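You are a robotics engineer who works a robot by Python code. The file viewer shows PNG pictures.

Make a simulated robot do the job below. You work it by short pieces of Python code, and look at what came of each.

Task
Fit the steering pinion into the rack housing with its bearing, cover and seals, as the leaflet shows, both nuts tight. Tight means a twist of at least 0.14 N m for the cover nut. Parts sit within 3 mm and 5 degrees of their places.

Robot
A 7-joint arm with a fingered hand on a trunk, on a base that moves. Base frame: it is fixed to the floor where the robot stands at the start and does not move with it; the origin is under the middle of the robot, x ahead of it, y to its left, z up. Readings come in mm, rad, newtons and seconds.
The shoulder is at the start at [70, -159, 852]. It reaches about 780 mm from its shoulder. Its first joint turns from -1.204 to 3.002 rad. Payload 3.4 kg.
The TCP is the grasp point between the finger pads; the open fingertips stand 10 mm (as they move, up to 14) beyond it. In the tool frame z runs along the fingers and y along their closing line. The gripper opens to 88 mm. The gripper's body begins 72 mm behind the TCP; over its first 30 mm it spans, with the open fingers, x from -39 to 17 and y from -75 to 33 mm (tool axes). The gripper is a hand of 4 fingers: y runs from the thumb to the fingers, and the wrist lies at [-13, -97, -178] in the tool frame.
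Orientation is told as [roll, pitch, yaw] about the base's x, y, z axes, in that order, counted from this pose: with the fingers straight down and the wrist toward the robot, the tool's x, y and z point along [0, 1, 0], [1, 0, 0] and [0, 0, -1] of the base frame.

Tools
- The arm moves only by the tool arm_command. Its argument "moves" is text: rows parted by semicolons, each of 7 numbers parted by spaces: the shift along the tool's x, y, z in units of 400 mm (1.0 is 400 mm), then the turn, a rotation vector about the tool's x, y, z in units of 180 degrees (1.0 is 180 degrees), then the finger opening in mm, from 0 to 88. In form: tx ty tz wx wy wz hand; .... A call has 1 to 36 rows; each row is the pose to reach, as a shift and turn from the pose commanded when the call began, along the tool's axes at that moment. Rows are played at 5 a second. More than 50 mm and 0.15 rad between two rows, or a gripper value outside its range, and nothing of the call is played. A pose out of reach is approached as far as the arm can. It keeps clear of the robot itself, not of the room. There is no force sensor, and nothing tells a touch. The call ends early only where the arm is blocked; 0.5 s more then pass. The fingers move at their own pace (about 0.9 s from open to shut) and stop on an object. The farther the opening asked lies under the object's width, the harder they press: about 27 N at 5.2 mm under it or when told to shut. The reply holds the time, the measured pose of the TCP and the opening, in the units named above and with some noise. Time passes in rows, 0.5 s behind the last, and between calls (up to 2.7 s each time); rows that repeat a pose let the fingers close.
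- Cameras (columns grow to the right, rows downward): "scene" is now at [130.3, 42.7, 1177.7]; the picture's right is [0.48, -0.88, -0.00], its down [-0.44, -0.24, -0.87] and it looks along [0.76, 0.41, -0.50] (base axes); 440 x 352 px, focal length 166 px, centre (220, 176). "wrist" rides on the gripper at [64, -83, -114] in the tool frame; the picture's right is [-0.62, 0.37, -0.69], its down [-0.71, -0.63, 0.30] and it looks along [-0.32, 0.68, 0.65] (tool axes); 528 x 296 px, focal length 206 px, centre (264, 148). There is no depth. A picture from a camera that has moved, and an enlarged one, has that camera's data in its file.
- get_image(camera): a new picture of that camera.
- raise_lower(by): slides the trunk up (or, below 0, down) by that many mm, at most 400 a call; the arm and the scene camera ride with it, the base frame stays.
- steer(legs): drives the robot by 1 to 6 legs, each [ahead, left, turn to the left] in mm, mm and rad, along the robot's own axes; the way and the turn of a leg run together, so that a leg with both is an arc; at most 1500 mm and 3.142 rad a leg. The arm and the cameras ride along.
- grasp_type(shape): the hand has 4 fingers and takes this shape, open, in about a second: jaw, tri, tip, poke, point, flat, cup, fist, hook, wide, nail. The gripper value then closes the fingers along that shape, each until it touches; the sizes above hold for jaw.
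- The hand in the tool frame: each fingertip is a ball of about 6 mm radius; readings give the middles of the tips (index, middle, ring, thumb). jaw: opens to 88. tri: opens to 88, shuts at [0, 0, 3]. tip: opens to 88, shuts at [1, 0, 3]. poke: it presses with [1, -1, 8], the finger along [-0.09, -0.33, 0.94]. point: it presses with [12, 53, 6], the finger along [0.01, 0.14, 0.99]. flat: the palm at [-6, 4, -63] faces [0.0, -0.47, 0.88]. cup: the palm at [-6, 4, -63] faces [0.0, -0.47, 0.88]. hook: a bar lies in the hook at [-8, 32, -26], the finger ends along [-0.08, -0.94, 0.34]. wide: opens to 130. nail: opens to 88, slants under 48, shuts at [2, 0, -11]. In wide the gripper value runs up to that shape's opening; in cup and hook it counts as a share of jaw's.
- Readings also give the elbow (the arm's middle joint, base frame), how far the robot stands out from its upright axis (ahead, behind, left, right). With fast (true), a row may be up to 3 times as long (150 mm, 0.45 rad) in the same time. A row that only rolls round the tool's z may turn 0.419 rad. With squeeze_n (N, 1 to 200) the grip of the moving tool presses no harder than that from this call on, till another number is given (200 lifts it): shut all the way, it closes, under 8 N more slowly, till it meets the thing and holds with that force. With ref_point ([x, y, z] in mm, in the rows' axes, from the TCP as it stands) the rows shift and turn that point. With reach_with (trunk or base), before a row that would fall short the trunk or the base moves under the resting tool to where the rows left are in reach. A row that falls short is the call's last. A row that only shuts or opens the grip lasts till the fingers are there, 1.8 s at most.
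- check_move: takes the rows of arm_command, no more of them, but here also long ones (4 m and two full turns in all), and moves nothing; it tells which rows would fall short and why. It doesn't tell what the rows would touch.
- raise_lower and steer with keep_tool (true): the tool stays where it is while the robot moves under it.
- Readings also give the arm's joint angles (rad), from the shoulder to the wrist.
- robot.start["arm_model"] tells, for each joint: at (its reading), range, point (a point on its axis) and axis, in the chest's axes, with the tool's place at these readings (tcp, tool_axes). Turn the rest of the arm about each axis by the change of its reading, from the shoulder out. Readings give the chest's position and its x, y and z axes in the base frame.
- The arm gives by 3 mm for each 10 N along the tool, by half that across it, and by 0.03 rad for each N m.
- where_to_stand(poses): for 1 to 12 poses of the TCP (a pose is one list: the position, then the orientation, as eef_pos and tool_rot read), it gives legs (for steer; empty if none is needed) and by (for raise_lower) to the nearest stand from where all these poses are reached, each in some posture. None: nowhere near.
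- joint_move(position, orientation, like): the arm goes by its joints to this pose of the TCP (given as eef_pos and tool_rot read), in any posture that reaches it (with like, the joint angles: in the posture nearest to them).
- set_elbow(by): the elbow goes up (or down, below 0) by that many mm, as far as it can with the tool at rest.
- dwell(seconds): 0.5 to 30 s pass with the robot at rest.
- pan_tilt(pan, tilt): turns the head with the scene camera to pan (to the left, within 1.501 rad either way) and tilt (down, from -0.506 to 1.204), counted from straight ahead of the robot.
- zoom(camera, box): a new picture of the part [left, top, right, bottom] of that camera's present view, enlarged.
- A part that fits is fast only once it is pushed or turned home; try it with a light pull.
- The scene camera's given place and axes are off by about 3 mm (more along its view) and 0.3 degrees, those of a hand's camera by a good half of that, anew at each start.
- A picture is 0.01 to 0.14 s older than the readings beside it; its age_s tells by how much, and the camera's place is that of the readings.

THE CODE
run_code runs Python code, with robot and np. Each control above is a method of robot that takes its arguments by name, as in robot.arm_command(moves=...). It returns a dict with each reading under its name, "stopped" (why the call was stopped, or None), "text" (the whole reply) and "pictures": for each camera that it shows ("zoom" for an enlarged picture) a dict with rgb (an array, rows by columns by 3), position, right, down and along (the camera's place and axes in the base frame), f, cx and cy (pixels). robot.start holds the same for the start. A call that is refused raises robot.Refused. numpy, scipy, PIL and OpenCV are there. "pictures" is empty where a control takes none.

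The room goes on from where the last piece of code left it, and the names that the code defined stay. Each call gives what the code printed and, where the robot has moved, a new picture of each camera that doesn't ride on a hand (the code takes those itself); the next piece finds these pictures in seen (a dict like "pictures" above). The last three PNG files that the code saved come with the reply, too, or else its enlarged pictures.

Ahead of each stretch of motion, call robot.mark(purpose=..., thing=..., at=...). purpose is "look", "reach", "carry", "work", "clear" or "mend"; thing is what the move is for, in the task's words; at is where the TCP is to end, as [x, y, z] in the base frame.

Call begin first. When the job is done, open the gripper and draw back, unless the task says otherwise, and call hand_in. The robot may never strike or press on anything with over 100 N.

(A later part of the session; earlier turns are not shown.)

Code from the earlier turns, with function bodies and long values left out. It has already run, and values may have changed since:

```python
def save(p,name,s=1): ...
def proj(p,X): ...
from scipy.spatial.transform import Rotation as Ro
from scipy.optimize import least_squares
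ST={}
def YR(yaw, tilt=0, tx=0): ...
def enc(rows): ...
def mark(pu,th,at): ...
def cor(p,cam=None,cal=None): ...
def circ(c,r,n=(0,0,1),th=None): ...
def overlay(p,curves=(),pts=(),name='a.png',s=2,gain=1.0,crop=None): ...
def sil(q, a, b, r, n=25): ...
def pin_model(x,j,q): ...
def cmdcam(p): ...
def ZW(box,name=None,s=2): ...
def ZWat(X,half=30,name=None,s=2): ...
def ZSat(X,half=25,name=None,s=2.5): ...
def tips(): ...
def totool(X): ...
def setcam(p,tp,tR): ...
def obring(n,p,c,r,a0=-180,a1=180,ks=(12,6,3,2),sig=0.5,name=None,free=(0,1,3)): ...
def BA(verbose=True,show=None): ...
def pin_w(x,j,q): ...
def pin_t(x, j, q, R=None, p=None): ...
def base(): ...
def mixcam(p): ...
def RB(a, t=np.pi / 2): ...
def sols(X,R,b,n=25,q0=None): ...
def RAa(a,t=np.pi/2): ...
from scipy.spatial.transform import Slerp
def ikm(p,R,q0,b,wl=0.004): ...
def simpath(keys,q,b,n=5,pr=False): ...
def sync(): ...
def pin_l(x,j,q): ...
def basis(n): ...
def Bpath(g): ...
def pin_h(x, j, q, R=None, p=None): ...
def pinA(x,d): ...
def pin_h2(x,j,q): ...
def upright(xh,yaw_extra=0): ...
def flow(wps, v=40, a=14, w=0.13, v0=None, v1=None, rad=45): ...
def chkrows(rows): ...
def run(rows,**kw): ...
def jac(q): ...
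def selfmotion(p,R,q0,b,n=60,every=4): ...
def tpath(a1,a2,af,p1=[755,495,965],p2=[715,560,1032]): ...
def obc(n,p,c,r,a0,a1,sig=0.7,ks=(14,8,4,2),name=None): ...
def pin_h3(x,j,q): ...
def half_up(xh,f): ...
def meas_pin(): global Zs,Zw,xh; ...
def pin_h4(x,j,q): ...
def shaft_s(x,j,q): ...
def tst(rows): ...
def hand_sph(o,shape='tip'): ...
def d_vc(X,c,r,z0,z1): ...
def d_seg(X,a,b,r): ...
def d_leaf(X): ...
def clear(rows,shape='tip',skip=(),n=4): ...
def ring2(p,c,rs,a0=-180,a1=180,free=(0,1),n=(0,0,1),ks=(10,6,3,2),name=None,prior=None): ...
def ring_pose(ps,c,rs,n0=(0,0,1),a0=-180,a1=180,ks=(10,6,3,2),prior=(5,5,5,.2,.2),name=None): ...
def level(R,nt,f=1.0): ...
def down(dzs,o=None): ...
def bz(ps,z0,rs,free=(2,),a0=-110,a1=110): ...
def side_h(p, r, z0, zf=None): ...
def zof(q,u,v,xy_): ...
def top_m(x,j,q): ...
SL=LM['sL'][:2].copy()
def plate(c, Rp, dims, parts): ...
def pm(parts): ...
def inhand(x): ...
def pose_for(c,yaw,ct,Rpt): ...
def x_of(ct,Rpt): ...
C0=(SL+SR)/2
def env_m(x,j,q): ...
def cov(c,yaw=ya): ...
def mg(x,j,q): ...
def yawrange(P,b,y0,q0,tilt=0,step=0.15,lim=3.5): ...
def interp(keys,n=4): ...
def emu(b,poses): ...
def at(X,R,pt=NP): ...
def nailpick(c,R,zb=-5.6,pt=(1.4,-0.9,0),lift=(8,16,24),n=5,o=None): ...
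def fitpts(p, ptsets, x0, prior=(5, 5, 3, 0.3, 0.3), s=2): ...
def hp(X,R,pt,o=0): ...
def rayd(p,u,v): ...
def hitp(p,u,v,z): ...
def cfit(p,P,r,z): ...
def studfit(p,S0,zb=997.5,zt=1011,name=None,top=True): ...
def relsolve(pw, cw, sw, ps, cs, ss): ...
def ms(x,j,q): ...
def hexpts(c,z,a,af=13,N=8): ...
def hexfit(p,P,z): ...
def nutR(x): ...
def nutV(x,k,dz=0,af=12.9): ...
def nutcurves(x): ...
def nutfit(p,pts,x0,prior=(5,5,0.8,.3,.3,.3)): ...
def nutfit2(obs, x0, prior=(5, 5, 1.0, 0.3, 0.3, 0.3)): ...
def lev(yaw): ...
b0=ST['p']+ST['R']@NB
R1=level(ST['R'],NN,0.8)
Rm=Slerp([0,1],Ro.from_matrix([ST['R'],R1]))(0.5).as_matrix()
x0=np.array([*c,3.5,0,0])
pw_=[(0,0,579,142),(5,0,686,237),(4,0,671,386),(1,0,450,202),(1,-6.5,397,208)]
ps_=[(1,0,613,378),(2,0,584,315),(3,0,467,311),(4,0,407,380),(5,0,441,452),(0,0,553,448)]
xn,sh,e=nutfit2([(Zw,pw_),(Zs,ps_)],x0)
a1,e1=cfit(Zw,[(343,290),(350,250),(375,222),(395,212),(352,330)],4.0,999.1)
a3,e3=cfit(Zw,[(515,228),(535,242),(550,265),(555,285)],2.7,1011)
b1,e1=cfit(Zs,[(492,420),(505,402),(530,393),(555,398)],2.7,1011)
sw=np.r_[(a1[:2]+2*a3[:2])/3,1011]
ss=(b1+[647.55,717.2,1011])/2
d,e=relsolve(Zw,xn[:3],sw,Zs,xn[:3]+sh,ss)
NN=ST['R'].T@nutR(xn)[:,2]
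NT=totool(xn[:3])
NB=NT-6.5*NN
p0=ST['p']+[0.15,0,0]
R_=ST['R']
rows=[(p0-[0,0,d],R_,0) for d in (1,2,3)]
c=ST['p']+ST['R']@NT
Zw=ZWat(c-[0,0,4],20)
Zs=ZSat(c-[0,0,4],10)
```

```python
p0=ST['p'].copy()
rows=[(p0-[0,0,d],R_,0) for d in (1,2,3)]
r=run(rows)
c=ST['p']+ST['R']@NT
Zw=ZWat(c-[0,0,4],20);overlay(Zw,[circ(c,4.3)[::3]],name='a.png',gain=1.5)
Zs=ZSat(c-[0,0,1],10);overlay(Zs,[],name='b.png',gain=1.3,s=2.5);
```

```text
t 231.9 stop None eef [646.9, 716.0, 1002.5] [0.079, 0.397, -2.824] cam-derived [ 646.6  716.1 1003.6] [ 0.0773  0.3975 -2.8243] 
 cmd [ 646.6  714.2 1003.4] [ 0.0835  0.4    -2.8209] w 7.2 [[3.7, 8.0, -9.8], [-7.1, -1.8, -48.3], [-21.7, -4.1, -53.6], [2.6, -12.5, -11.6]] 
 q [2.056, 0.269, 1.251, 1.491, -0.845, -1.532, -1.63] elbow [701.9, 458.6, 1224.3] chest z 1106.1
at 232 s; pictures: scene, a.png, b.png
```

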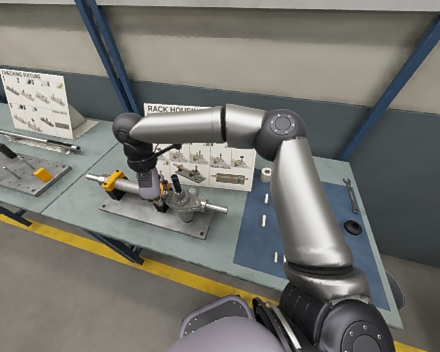

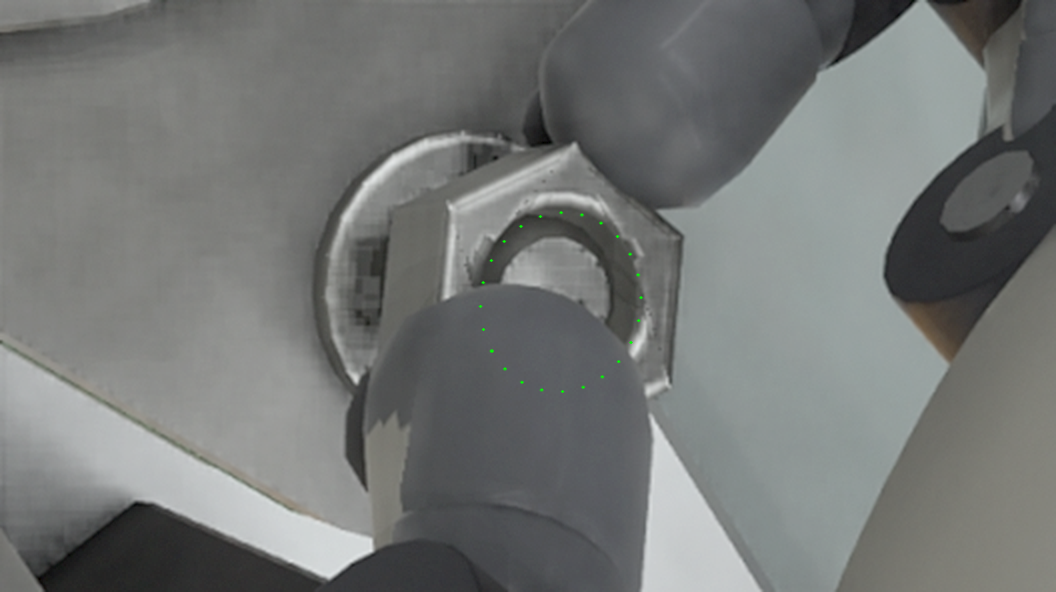

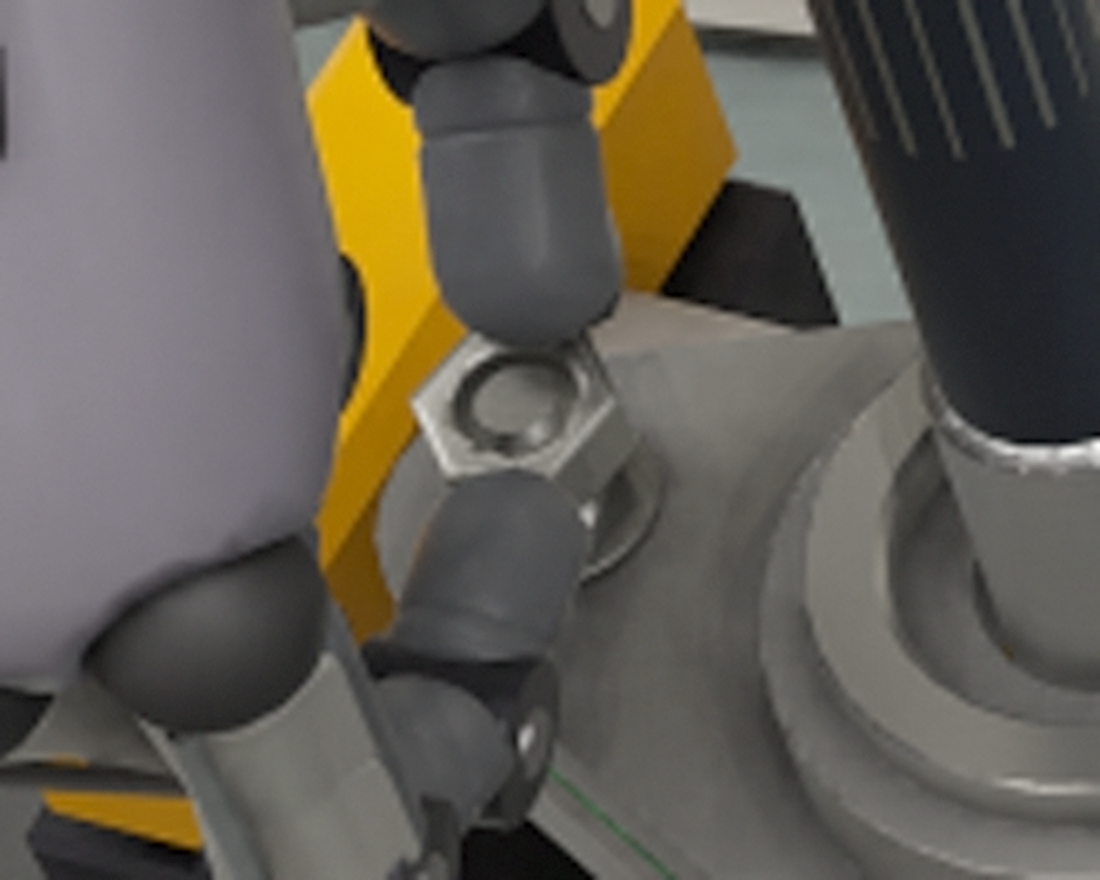

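```python
cN=ST['p']+ST['R']@NT;print(cN)
SLc=cN[:2].copy()
PN=np.array([2.4,-1.4,-10.8])   # middle between the nail tips at the nut's width
def npose(S,z,yaw,o,pt=PN): R=YR(yaw);return (at([S[0],S[1],z],R,pt),R,o)
p0=ST['p'].copy();e=npose(SLc,1011,3.5,24)
sl=Slerp([0,1],Ro.from_matrix([ST['R'],e[1]]))
m0=p0+ST['R']@PN;m1=np.array([*SLc,1011.])
rows=[(p0,ST['R'],24),(p0,ST['R'],24)]+[hp(m0+(m1-m0)*f,sl(f).as_matrix(),PN,24) for f in (0.25,0.5,0.75,1)]
mark('reach','cover nut',e[0])
r=run(rows)
Zw=ZWat([*SLc,1006],20);overlay(Zw,[circ([*SLc,1011],2.7)[::3]],tips(),name='a.png',gain=1.5)
Zs=ZSat([*SL[:2],1005],10);overlay(Zs,[],name='b.png',gain=1.3,s=2.5);
```

```text
[ 646.22860147  713.79197554 1011.11350623]
t 234.4 stop None eef [644.6, 718.0, 999.3] [0.0, 0.002, -2.781] cam-derived [ 643.9  716.9 1001.6] [-0.0018  0.0015 -2.7809] 
 cmd [ 644.1  715.5 1000.2] [ 0.      0.     -2.7832] w 23.6 [[1.6, 18.2, -10.1], [-7.2, -2.4, -39.5], [-21.3, -6.3, -46.3], [2.4, -18.9, -11.2]] 
 q [1.885, 0.269, 1.318, 1.234, -0.616, -1.716, -1.859] elbow [713.7, 469.0, 1184.2] chest z 1106.1
at 234 s; pictures: scene, a.png, b.png
```

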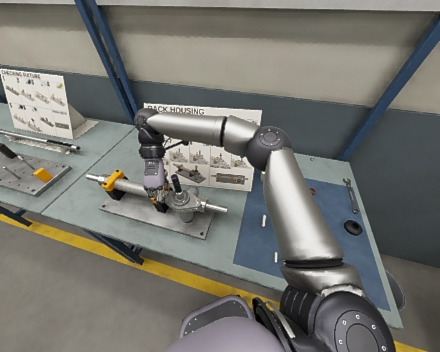

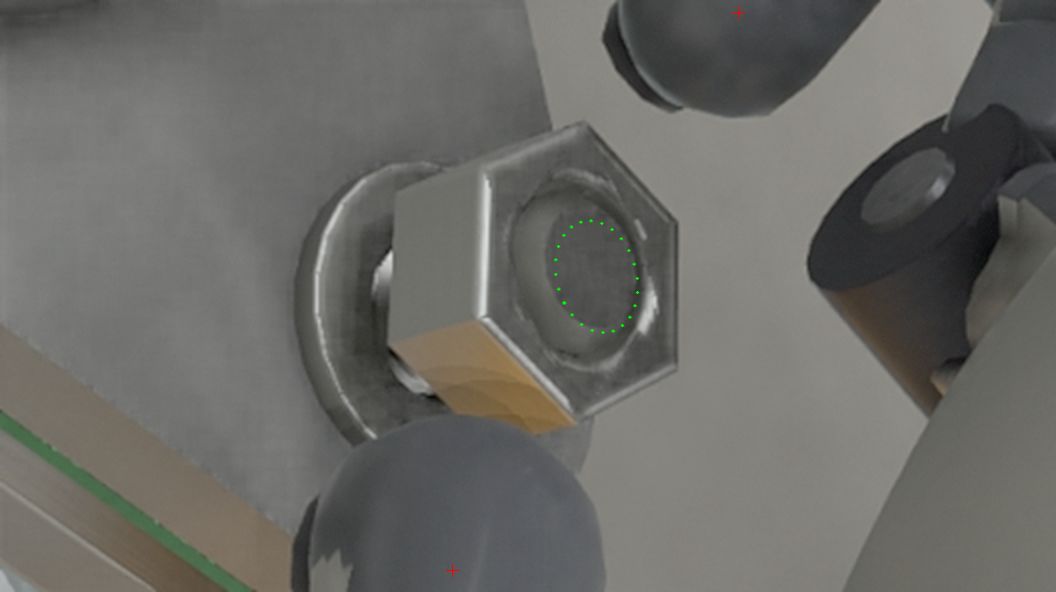

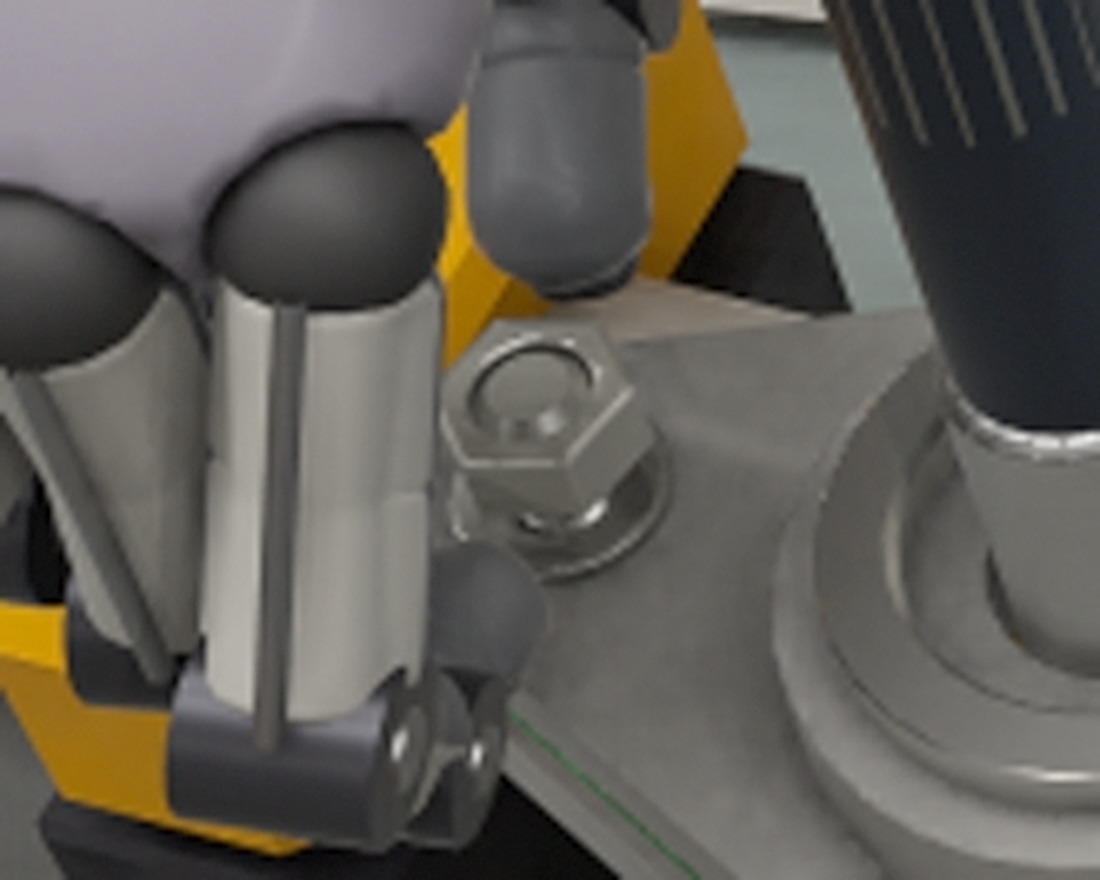

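```python
x0=np.array([*SLc,1010.3,3.5,0,0])
pw_=[(0,0,583,122),(5,0,678,222),(4,0,676,368),(3,0,578,420),(2,0,483,318),(1,0,485,168),(1,-6.5,397,193),(2,-6.5,388,346)]
xw,e=nutfit(Zw,pw_,x0,prior=(5,5,3,.3,.3,.3));print(xw.round(3),e,totool(xw[:3]))
ps_=[(1,0,634,391),(2,0,600,322),(3,0,487,320),(5,0,460,463),(0,0,565,463),(1,-6.5,657,437),(0,-6.5,583,513)]
xs,e=nutfit(Zs,ps_,np.array([647.55,717.2,1010.3,3.5,0,0]),prior=(.2,.2,3,.3,.3,.3));print(xs.round(3),e)
sw,e=cfit(Zw,[(548,250),(555,215),(580,203),(612,222),(635,270),(628,315),(600,332),(565,305)],2.8,1011);print(sw,e)
print(robot.check_move(moves=enc([npose(SLc,1007,y,24) for y in np.arange(3.6,4.5,0.1)]))['text'][:200])
print([(round(y,2),clear([npose(SLc,1004,y,24)],'nail',skip=['studs','flange'])[0][0::2]) for y in np.arange(2.2,4.4,0.2)])
```

```text
[ 645.551  713.414 1009.612    3.506    0.013    0.005] 1.2403969126151821 [ 2.51584483 -0.6331655  -9.41164625]
[ 647.684  717.09  1011.067    3.526   -0.025   -0.006] 2.733476066817758
[ 646.23743793  713.23701173 1011.        ] 0.36
every row is in reach
fingertips at the last pose, as now bent (base frame): [[640.0, 697.0, 1006.0], [638.0, 719.0, 1036.0], [626.0, 727.0, 1043.0], [652.0, 732.0, 1007.0]]
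[(np.float64(2.2), (-2.7, 'wrist')), (np.float64(2.4), (5.3, 'wrist')), (np.float64(2.6), (13.2, 'wrist')), (np.float64(2.8), (18.8, 'palm')), (np.float64(3.0), (21.5, 'palm')), (np.float64(3.2), (24.1, 'palm')), (np.float64(3.4), (22.6, 'palm')), (np.float64(3.6), (19.4, 'palm')), (np.float64(3.8), (16.1, 'iprox')), (np.float64(4.0), (10.9, 'iprox')), (np.float64(4.2), (6.4, 'iprox'))]
at 234 s; pictures: scene
```

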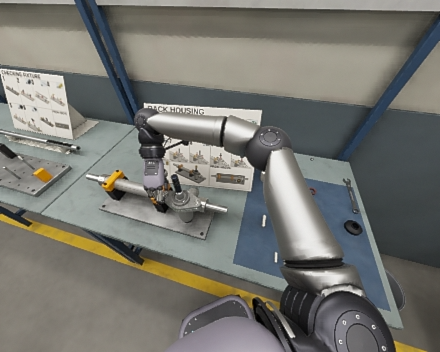

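```python
SLc=np.array([646.0,713.7])
def ease(n):
    t=np.linspace(0,1,n+1)[1:];return 0.35*(1-np.cos(np.pi*t))/2+0.65*t
def turnrows(S,z0,z1,y0,y1,o,step=0.26):
    n=int(np.ceil(abs(y1-y0)/step));return [npose(S,z0+(z1-z0)*f,y0+(y1-y0)*f,o) for f in ease(n)]
rows=[npose(SLc,1008.5,3.51,22),npose(SLc,1006.8,3.51,19)]+[npose(SLc,1006.8,3.51,0)]*3+turnrows(SLc,1006.8,1005.8,3.51,2.3,0)
mark('work','cover nut',rows[-1][0])
print(chkrows(rows))
r=run(rows,squeeze_n=10)
Zw=ZWat([*SLc,1006],20);overlay(Zw,[circ([*SLc,1011],2.7)[::3]],tips(),name='a.png',gain=1.5)
Zs=ZSat([*SL[:2],1005],10);overlay(Zs,[],name='b.png',gain=1.3,s=2.5);
Zb=ZSat([*C0,1070],26,'c.png')
```

```text
10 every row is in reach
True
t 237.9 stop None eef [646.5, 717.2, 995.7] [0.0, -0.001, 2.298] cam-derived [644.9 718.  995.5] [-0.0011 -0.0021  2.2996] 
 cmd [646.9 716.3 995. ] [0.  0.  2.3] w 5.0 [[3.1, 6.8, -11.3], [-7.3, -3.1, -49.1], [-20.8, -4.2, -55.2], [2.0, -9.6, -12.1]] 
 q [2.122, 0.614, 1.096, 1.782, -0.698, -0.855, -0.803] elbow [732.5, 361.9, 1222.6] chest z 1106.1
at 238 s; pictures: scene, a.png, b.png, c.png
```

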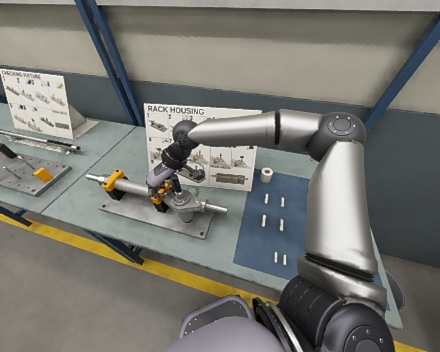

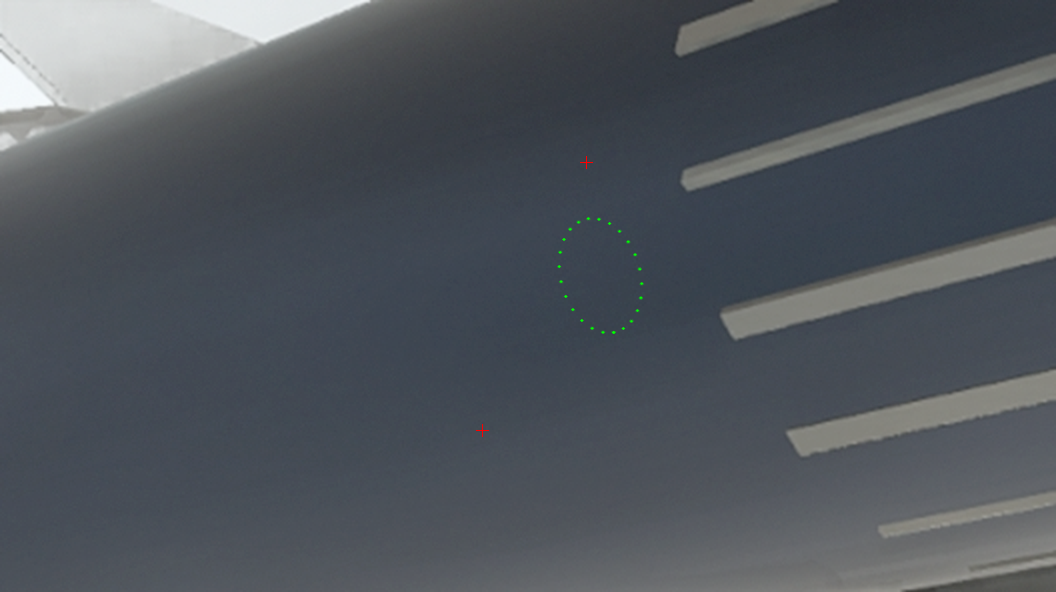

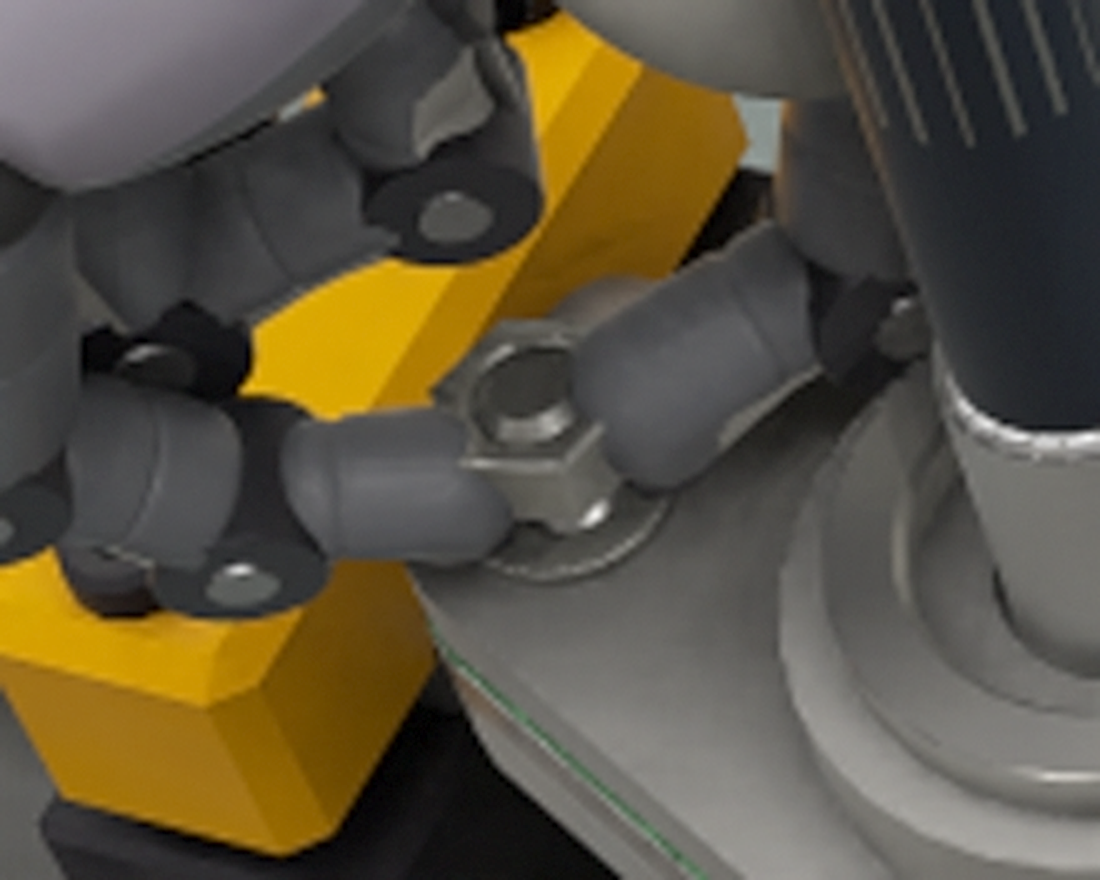

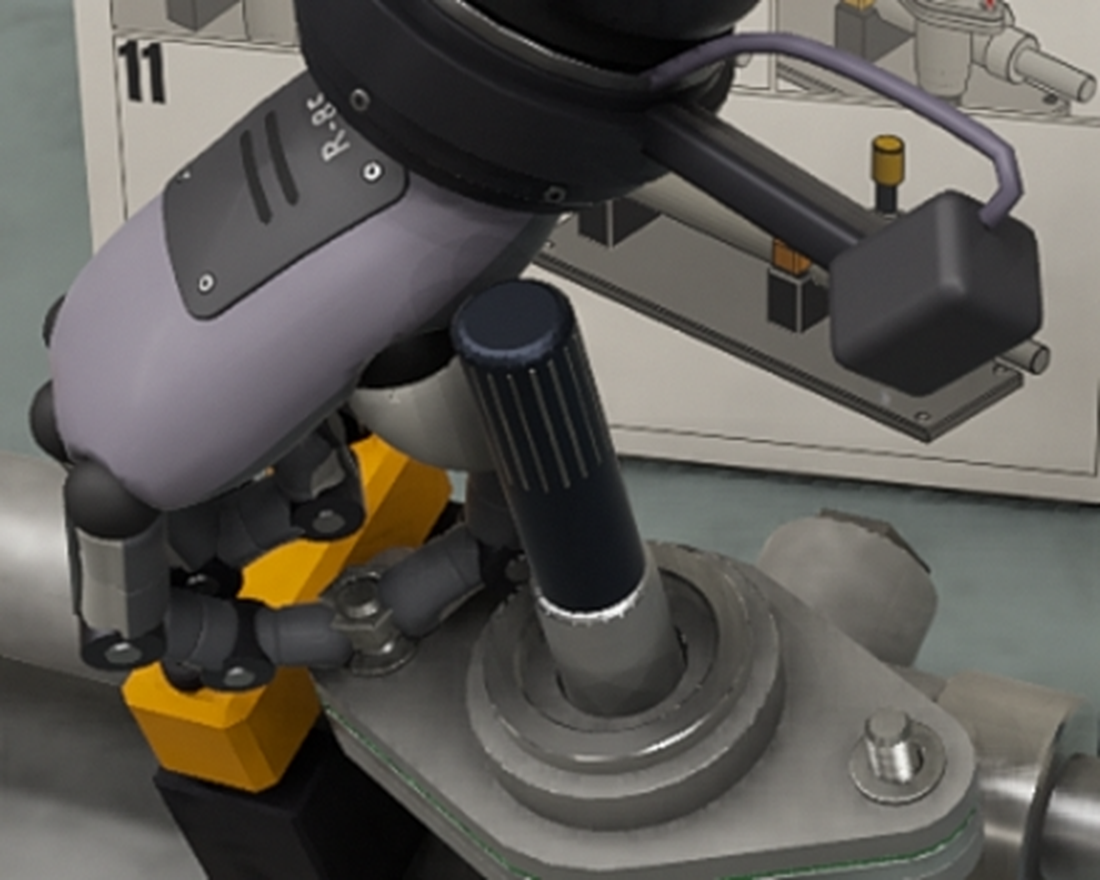

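```python
q=cor(Zs)
def ballc(p,P,z,r=6):
    q=cor(p);s=2 if p['rgb'].shape[1]==528 else 2.5
    def f(c):
        out=[]
        for u,v in P:
            o,d=rayd(p,u,v);w=np.array([c[0],c[1],z])-o;out.append(np.linalg.norm(w-d*(w@d))-r)
        return out
    c0=hitp(p,*np.mean(P,0),z)[:2];return least_squares(f,c0)
for P,z,c0 in (([(513,520),(500,545),(475,560),(505,495)],1006.8,(450,495)),([(572,385),(578,360),(590,430),(615,470),(650,488)],1007.6,(645,410))):
    print(hitp(Zs,*c0,z).round(1))
X=np.array([647.55,717.2,1010.3]);print(np.linalg.norm(proj(q,X+q['right'])-proj(q,X))*2.5)
def ballring(q,c,r=6): d=c-q['position'];return circ(c,r,d/np.linalg.norm(d))[::3]
T=np.array(ST['r']['fingertips'])@ST['R'].T+(np.array(ST['r']['eef_pos'])+ST['m'])/2
overlay(Zs,[ballring(q,T[0]),ballring(q,T[3])]+nutcurves(np.array([647.55,717.2,1010.3,3.5,0,0]))[:2],name='b.png',gain=1.5,s=2.5);print(T)
save(ST['w'],'w.png',2)
```

```text
[ 640.   720.1 1006.8]
[ 650.8  710.4 1007.6]
13.824958595395174
[[ 638.84361035  720.59535553 1006.8755592 ]
 [ 653.19507717  720.14214455 1044.6755592 ]
 [ 663.99500115  728.31659511 1050.7755592 ]
 [ 650.59081283  709.09869367 1007.6755592 ]]
at 238 s; pictures: b.png, w.png
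```

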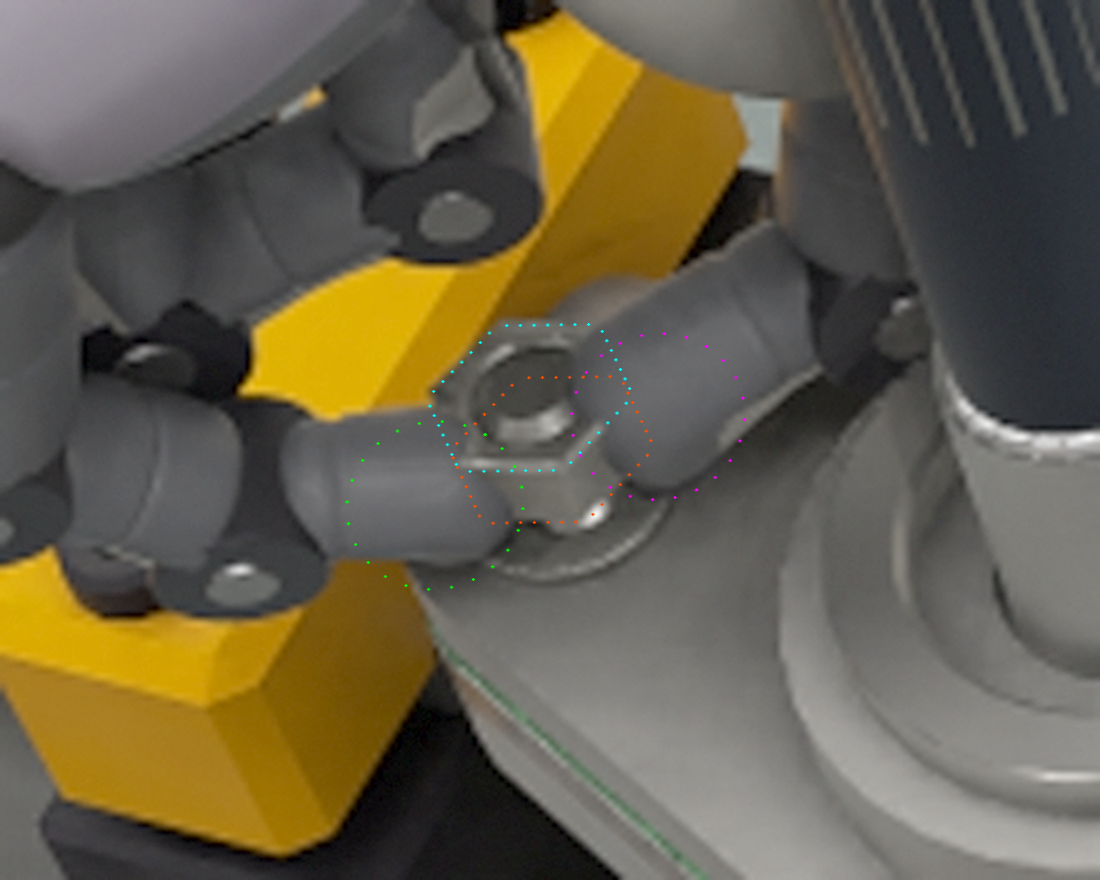

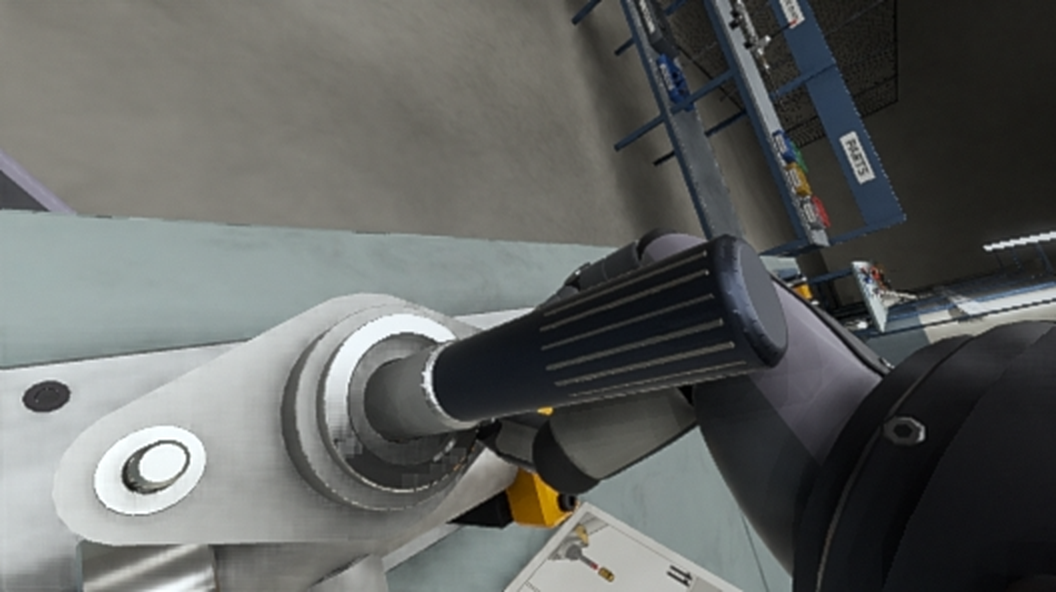

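```python
def studw(name=None,z=1011):
    Zw=ZWat([*SLc,1006],20);overlay(Zw,[circ([*SLc,z],2.8)[::3]],tips(),name=name,gain=1.5);return Zw
rows=[npose(SLc,1005.8,2.3,23)]*2+turnrows(SLc,1005.8,1006.5,2.3,2.75,23)
r=run(rows)
Zw1=studw('a.png');Zs1=ZSat([*SL[:2],1005],10);overlay(Zs1,[],name='b.png',gain=1.3,s=2.5);P1=(ST['p'].copy(),ST['R'].copy(),dict(ST['r']),ST['m'].copy())
r=run(turnrows(SLc,1006.5,1006.5,2.75,3.5,23))
Zw2=studw('c.png');Zs2=ZSat([*SL[:2],1005],10)
```

```text
t 240.1 stop None eef [644.9, 717.9, 997.0] [-0.001, 0.001, 2.751] cam-derived [646.  716.9 996.4] [-0.0001  0.0023  2.7524] 
 cmd [645.6 716.5 995.7] [0.   0.   2.75] w 23.1 [[2.5, 17.0, -11.3], [-6.7, -3.0, -39.3], [-21.0, -5.9, -46.5], [0.8, -17.8, -10.8]] 
 q [1.983, 0.52, 1.225, 1.564, -0.602, -1.192, -1.253] elbow [735.8, 397.7, 1202.6] chest z 1106.1
t 241.3 stop None eef [644.5, 717.3, 995.3] [-0.001, -0.006, -2.785] cam-derived [643.1 716.  995.4] [-0.0019 -0.0039 -2.7855] 
 cmd [643.8 715.5 995.7] [ 0.      0.     -2.7832] w 23.1 [[2.5, 17.0, -11.3], [-6.7, -3.0, -39.3], [-21.0, -5.9, -46.5], [0.8, -17.8, -10.8]] 
 q [1.871, 0.272, 1.318, 1.237, -0.621, -1.71, -1.859] elbow [714.3, 472.0, 1182.3] chest z 1106.2
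at 241 s; pictures: scene, a.png, b.png, c.png
```

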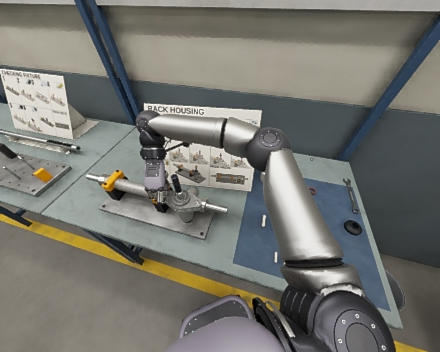

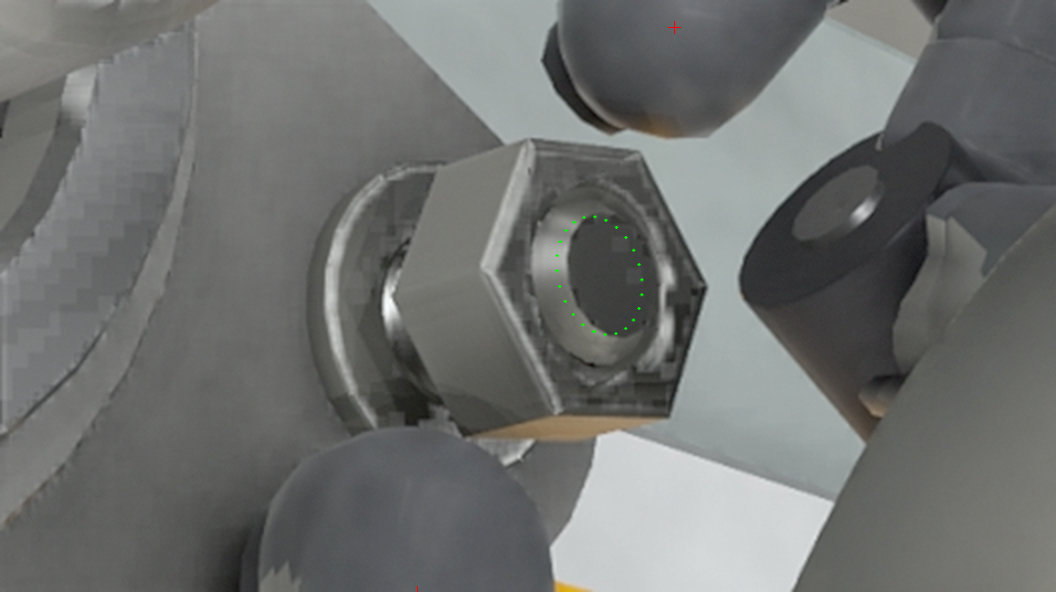

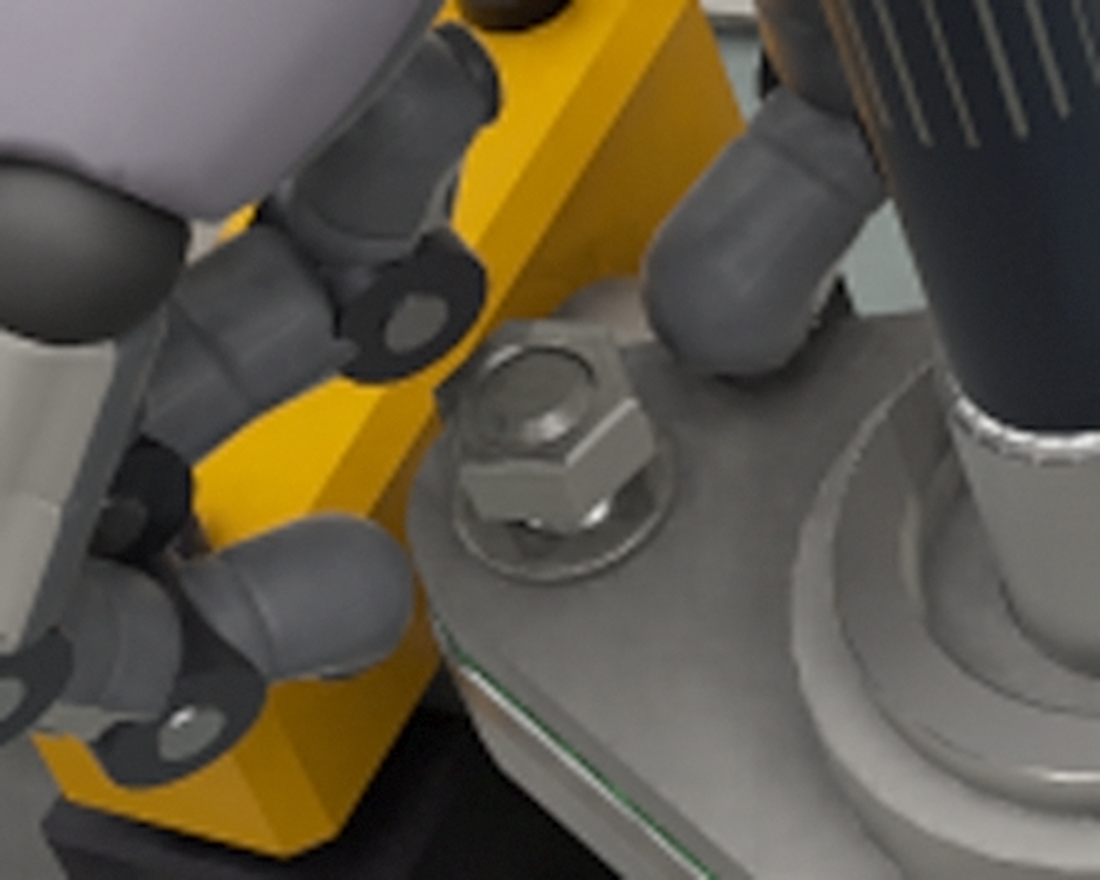

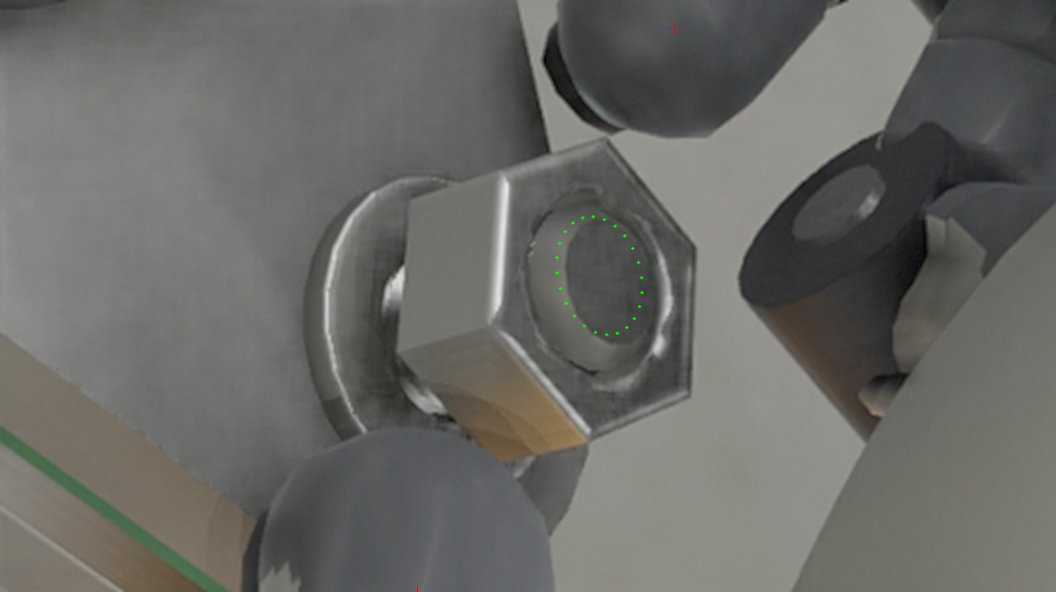

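```python
pw_=[(0,0,606,138),(5,0,695,246),(4,0,691,396),(3,0,588,440),(2,0,495,326),(1,0,503,176),(1,-6.5,410,198),(2,-6.5,397,352)]
xw,e=nutfit(Zw2,pw_,np.array([*SLc,1010.3,3.5,0,0]),prior=(5,5,3,.3,.3,.3));print(xw.round(3),e,totool(xw[:3]))
PN=np.array([3.1,-1.4,-10.8])
def npose(S,z,yaw,o,pt=None): R=YR(yaw);return (at([S[0],S[1],z],R,PN if pt is None else pt),R,o)
rows=[npose(SLc,1006.8,3.5,19)]+[npose(SLc,1006.8,3.5,0)]*4
r=run(rows,squeeze_n=8)
Zw=studw('a.png');Zs=ZSat([*SL[:2],1005],10);overlay(Zs,[],name='b.png',gain=1.3,s=2.5);
```

```text
[ 645.977  714.148 1010.549    3.443    0.019   -0.001] 1.836326968797266 [  1.97279552  -1.53525045 -14.84887814]
t 243.5 stop None eef [643.2, 716.8, 995.8] [0.0, 0.002, -2.785] cam-derived [643.6 716.8 995.8] [ 0.0003  0.0033 -2.7852] 
 cmd [643.6 716.1 996. ] [ 0.      0.     -2.7832] w 5.1 [[2.8, 6.0, -11.2], [-7.6, -3.6, -46.9], [-20.9, -5.9, -52.2], [2.4, -12.4, -12.3]] 
 q [1.874, 0.271, 1.318, 1.237, -0.625, -1.707, -1.857] elbow [717.5, 472.9, 1183.5] chest z 1106.2
at 244 s; pictures: scene, a.png, b.png
```

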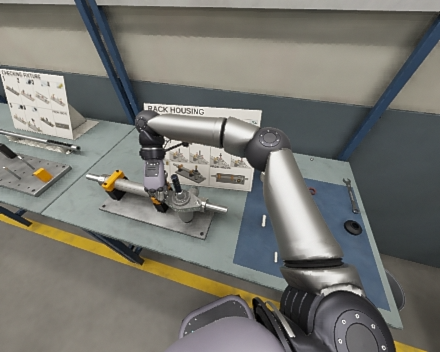

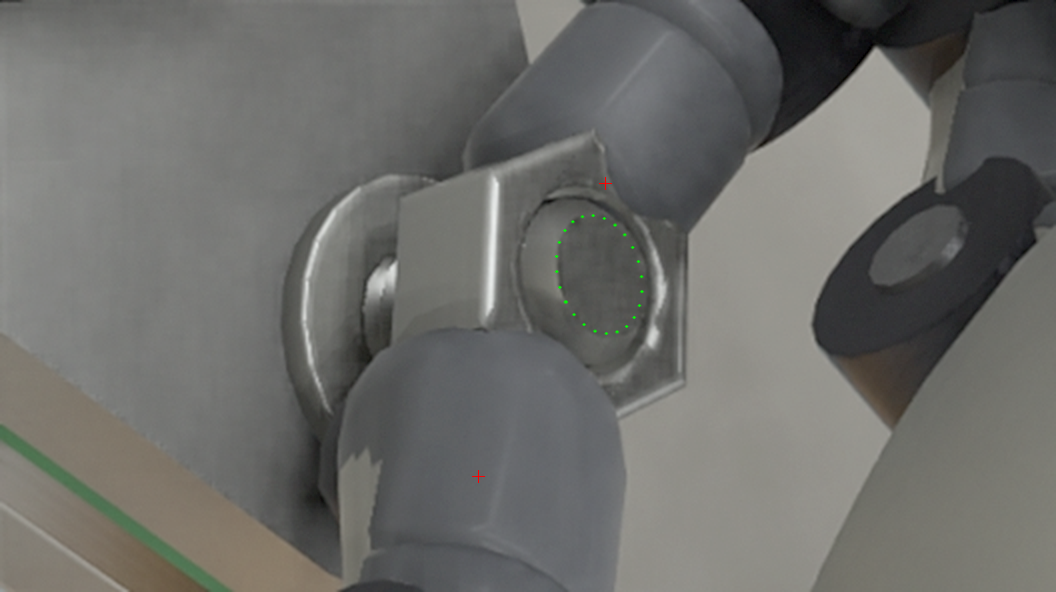

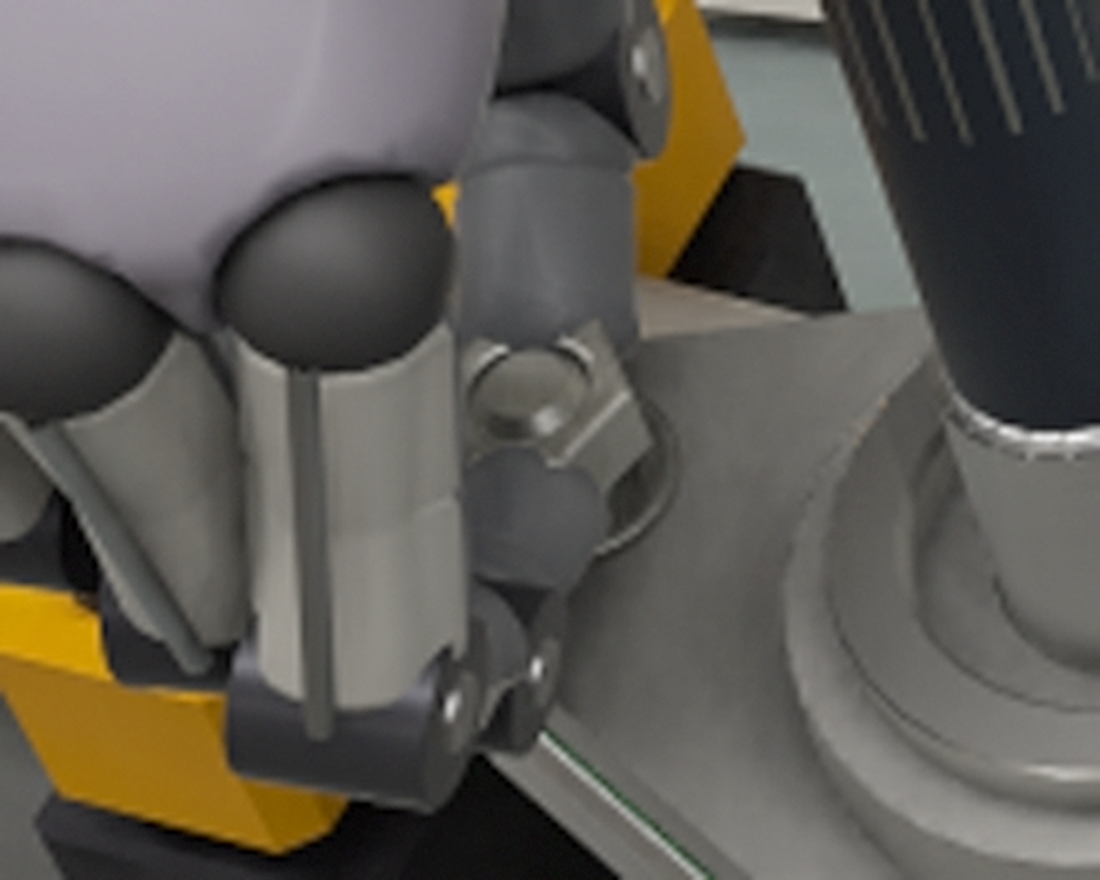

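```python
r=run([npose(SLc,1006.8,3.5,0)]*2,squeeze_n=27)
Zw=studw('a.png');Zs=ZSat([*SL[:2],1005],10);overlay(Zs,[],name='b.png',gain=1.3,s=2.5);print(r['text'])
```

```text
t 244.4 stop None eef [643.2, 716.8, 996.1] [0.0, 0.0, -2.785] cam-derived [643.5 716.8 996.2] [-0.      0.0011 -2.7852] 
 cmd [643.6 716.1 996. ] [ 0.      0.     -2.7832] w 2.5 [[2.6, 4.6, -10.9], [-6.8, -2.0, -49.2], [-22.3, -3.7, -54.9], [2.3, -11.4, -12.0]] 
 q [1.874, 0.271, 1.318, 1.236, -0.623, -1.709, -1.859] elbow [717.5, 472.9, 1183.5] chest z 1106.2
t: 244.4
eef_pos: [643.2, 716.8, 996.1]
tool_rot: [0.0, 0.0, -2.785]
gripper_width: 2.5
shape: nail
fingertips: [[2.6, 4.6, -10.9], [-6.8, -2.0, -49.2], [-22.3, -3.7, -54.9], [2.3, -11.4, -12.0]]
joint angles: [1.874, 0.271, 1.318, 1.236, -0.623, -1.709, -1.859]
elbow: [717.5, 472.9, 1183.5]
joints allow a turn about the tool's z of: [2.443, -1.222]
trunk travel left (down, up): [-729.0, 111.0]
robot x, y, heading: [322.7, 413.0, 0.692]
stands out: [597.0, 247.0, 263.0, 280.0]
chest position: [324.0, 412.6, 1106.2]
chest axes: [[0.768, 0.6404, -0.0008], [-0.6404, 0.768, 0.0007], [0.001, 0.0, 1.0]]
head pan, tilt: [-0.351, 0.85]
at 244 s; pictures: scene, a.png, b.png
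```

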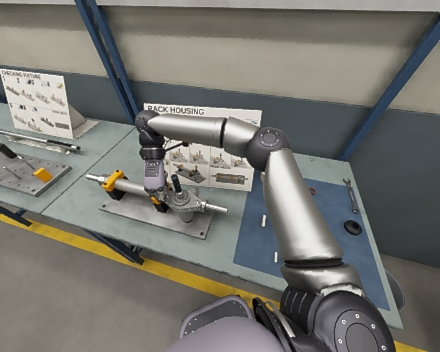

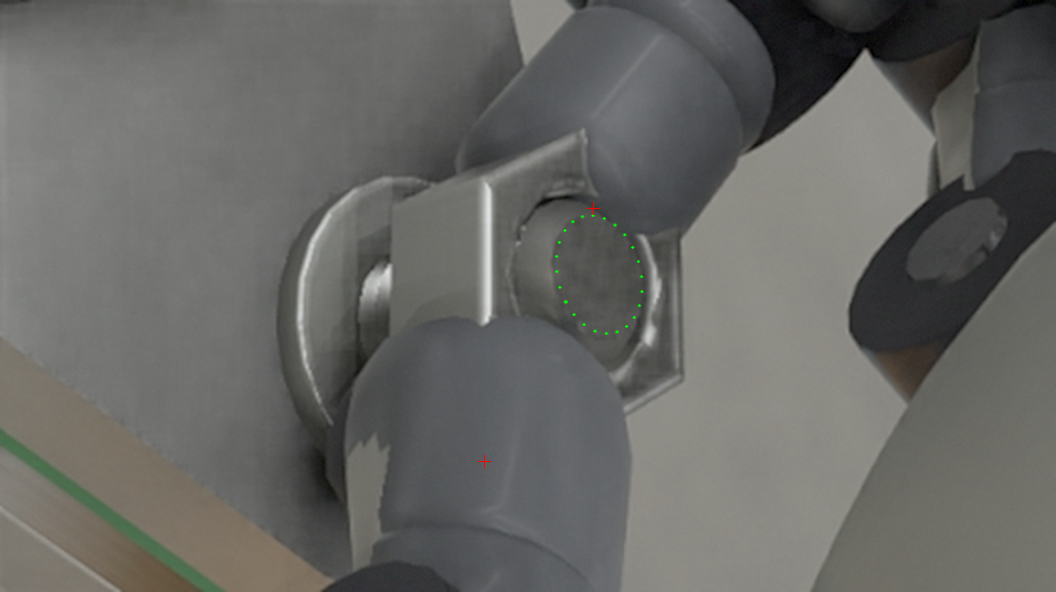

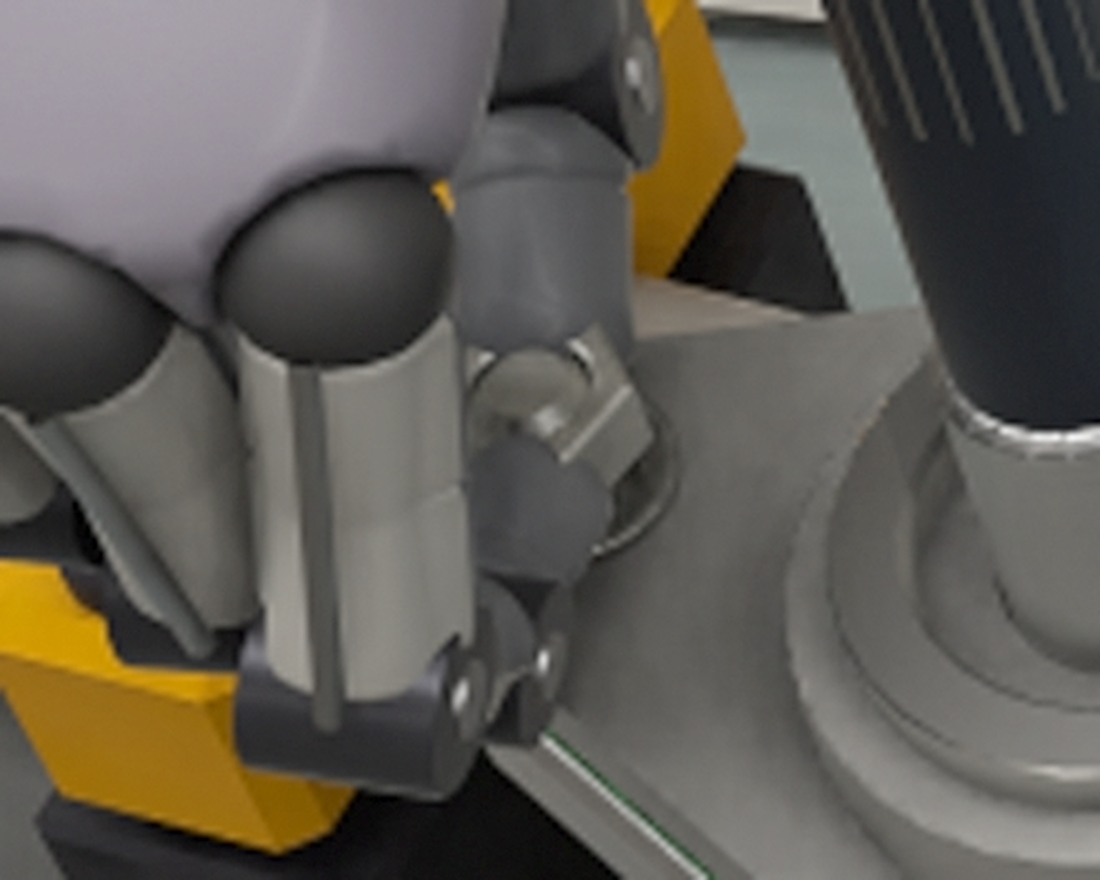

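```python
def nutscene(S,z0,a0,name='b.png',half=10):
    Zs=ZSat([S[0],S[1],1005],half)
    if name: overlay(Zs,[],name=name,gain=1.3,s=2.5)
    return Zs
r=run(turnrows(SLc,1006.8,1006.4,3.5,2.3,0),squeeze_n=5)
Zs=nutscene(SL,0,0,'a.png')
rows=[npose(SLc,1006.4,2.3,23)]*2+turnrows(SLc,1006.4,1006.4,2.3,4.36,23,0.36)
print(chkrows(rows))
r=run(rows)
Zw=studw('b.png');Zb=ZSat([*C0,1050],26,'c.png')
```

```text
t 246.0 stop None eef [646.4, 718.7, 996.2] [0.004, -0.003, 2.296] cam-derived [646.4 717.6 995.7] [ 0.0027 -0.0007  2.2982] 
 cmd [647.4 716.8 995.6] [0.  0.  2.3] w 2.4 [[2.7, 4.9, -10.0], [-6.8, -2.0, -49.2], [-20.9, -3.4, -55.1], [1.9, -10.6, -12.8]] 
 q [2.11, 0.616, 1.108, 1.777, -0.707, -0.864, -0.796] elbow [735.5, 367.2, 1221.7] chest z 1106.6
8 every row is in reach
True
t 249.0 stop None eef [640.2, 716.2, 999.0] [0.001, -0.007, -1.923] cam-derived [641.  715.3 998.5] [-0.0008 -0.0074 -1.9211] 
 cmd [642.6 713.5 995.6] [ 0.      0.     -1.9232] w 23.3 [[2.6, 16.5, -11.4], [-6.5, -2.4, -39.8], [-21.4, -6.0, -47.0], [0.5, -18.3, -12.2]] 
 q [1.957, 0.026, 1.187, 1.122, -0.756, -2.012, -2.635] elbow [670.7, 517.3, 1206.0] chest z 1107.1
at 249 s; pictures: scene, a.png, b.png, c.png
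```

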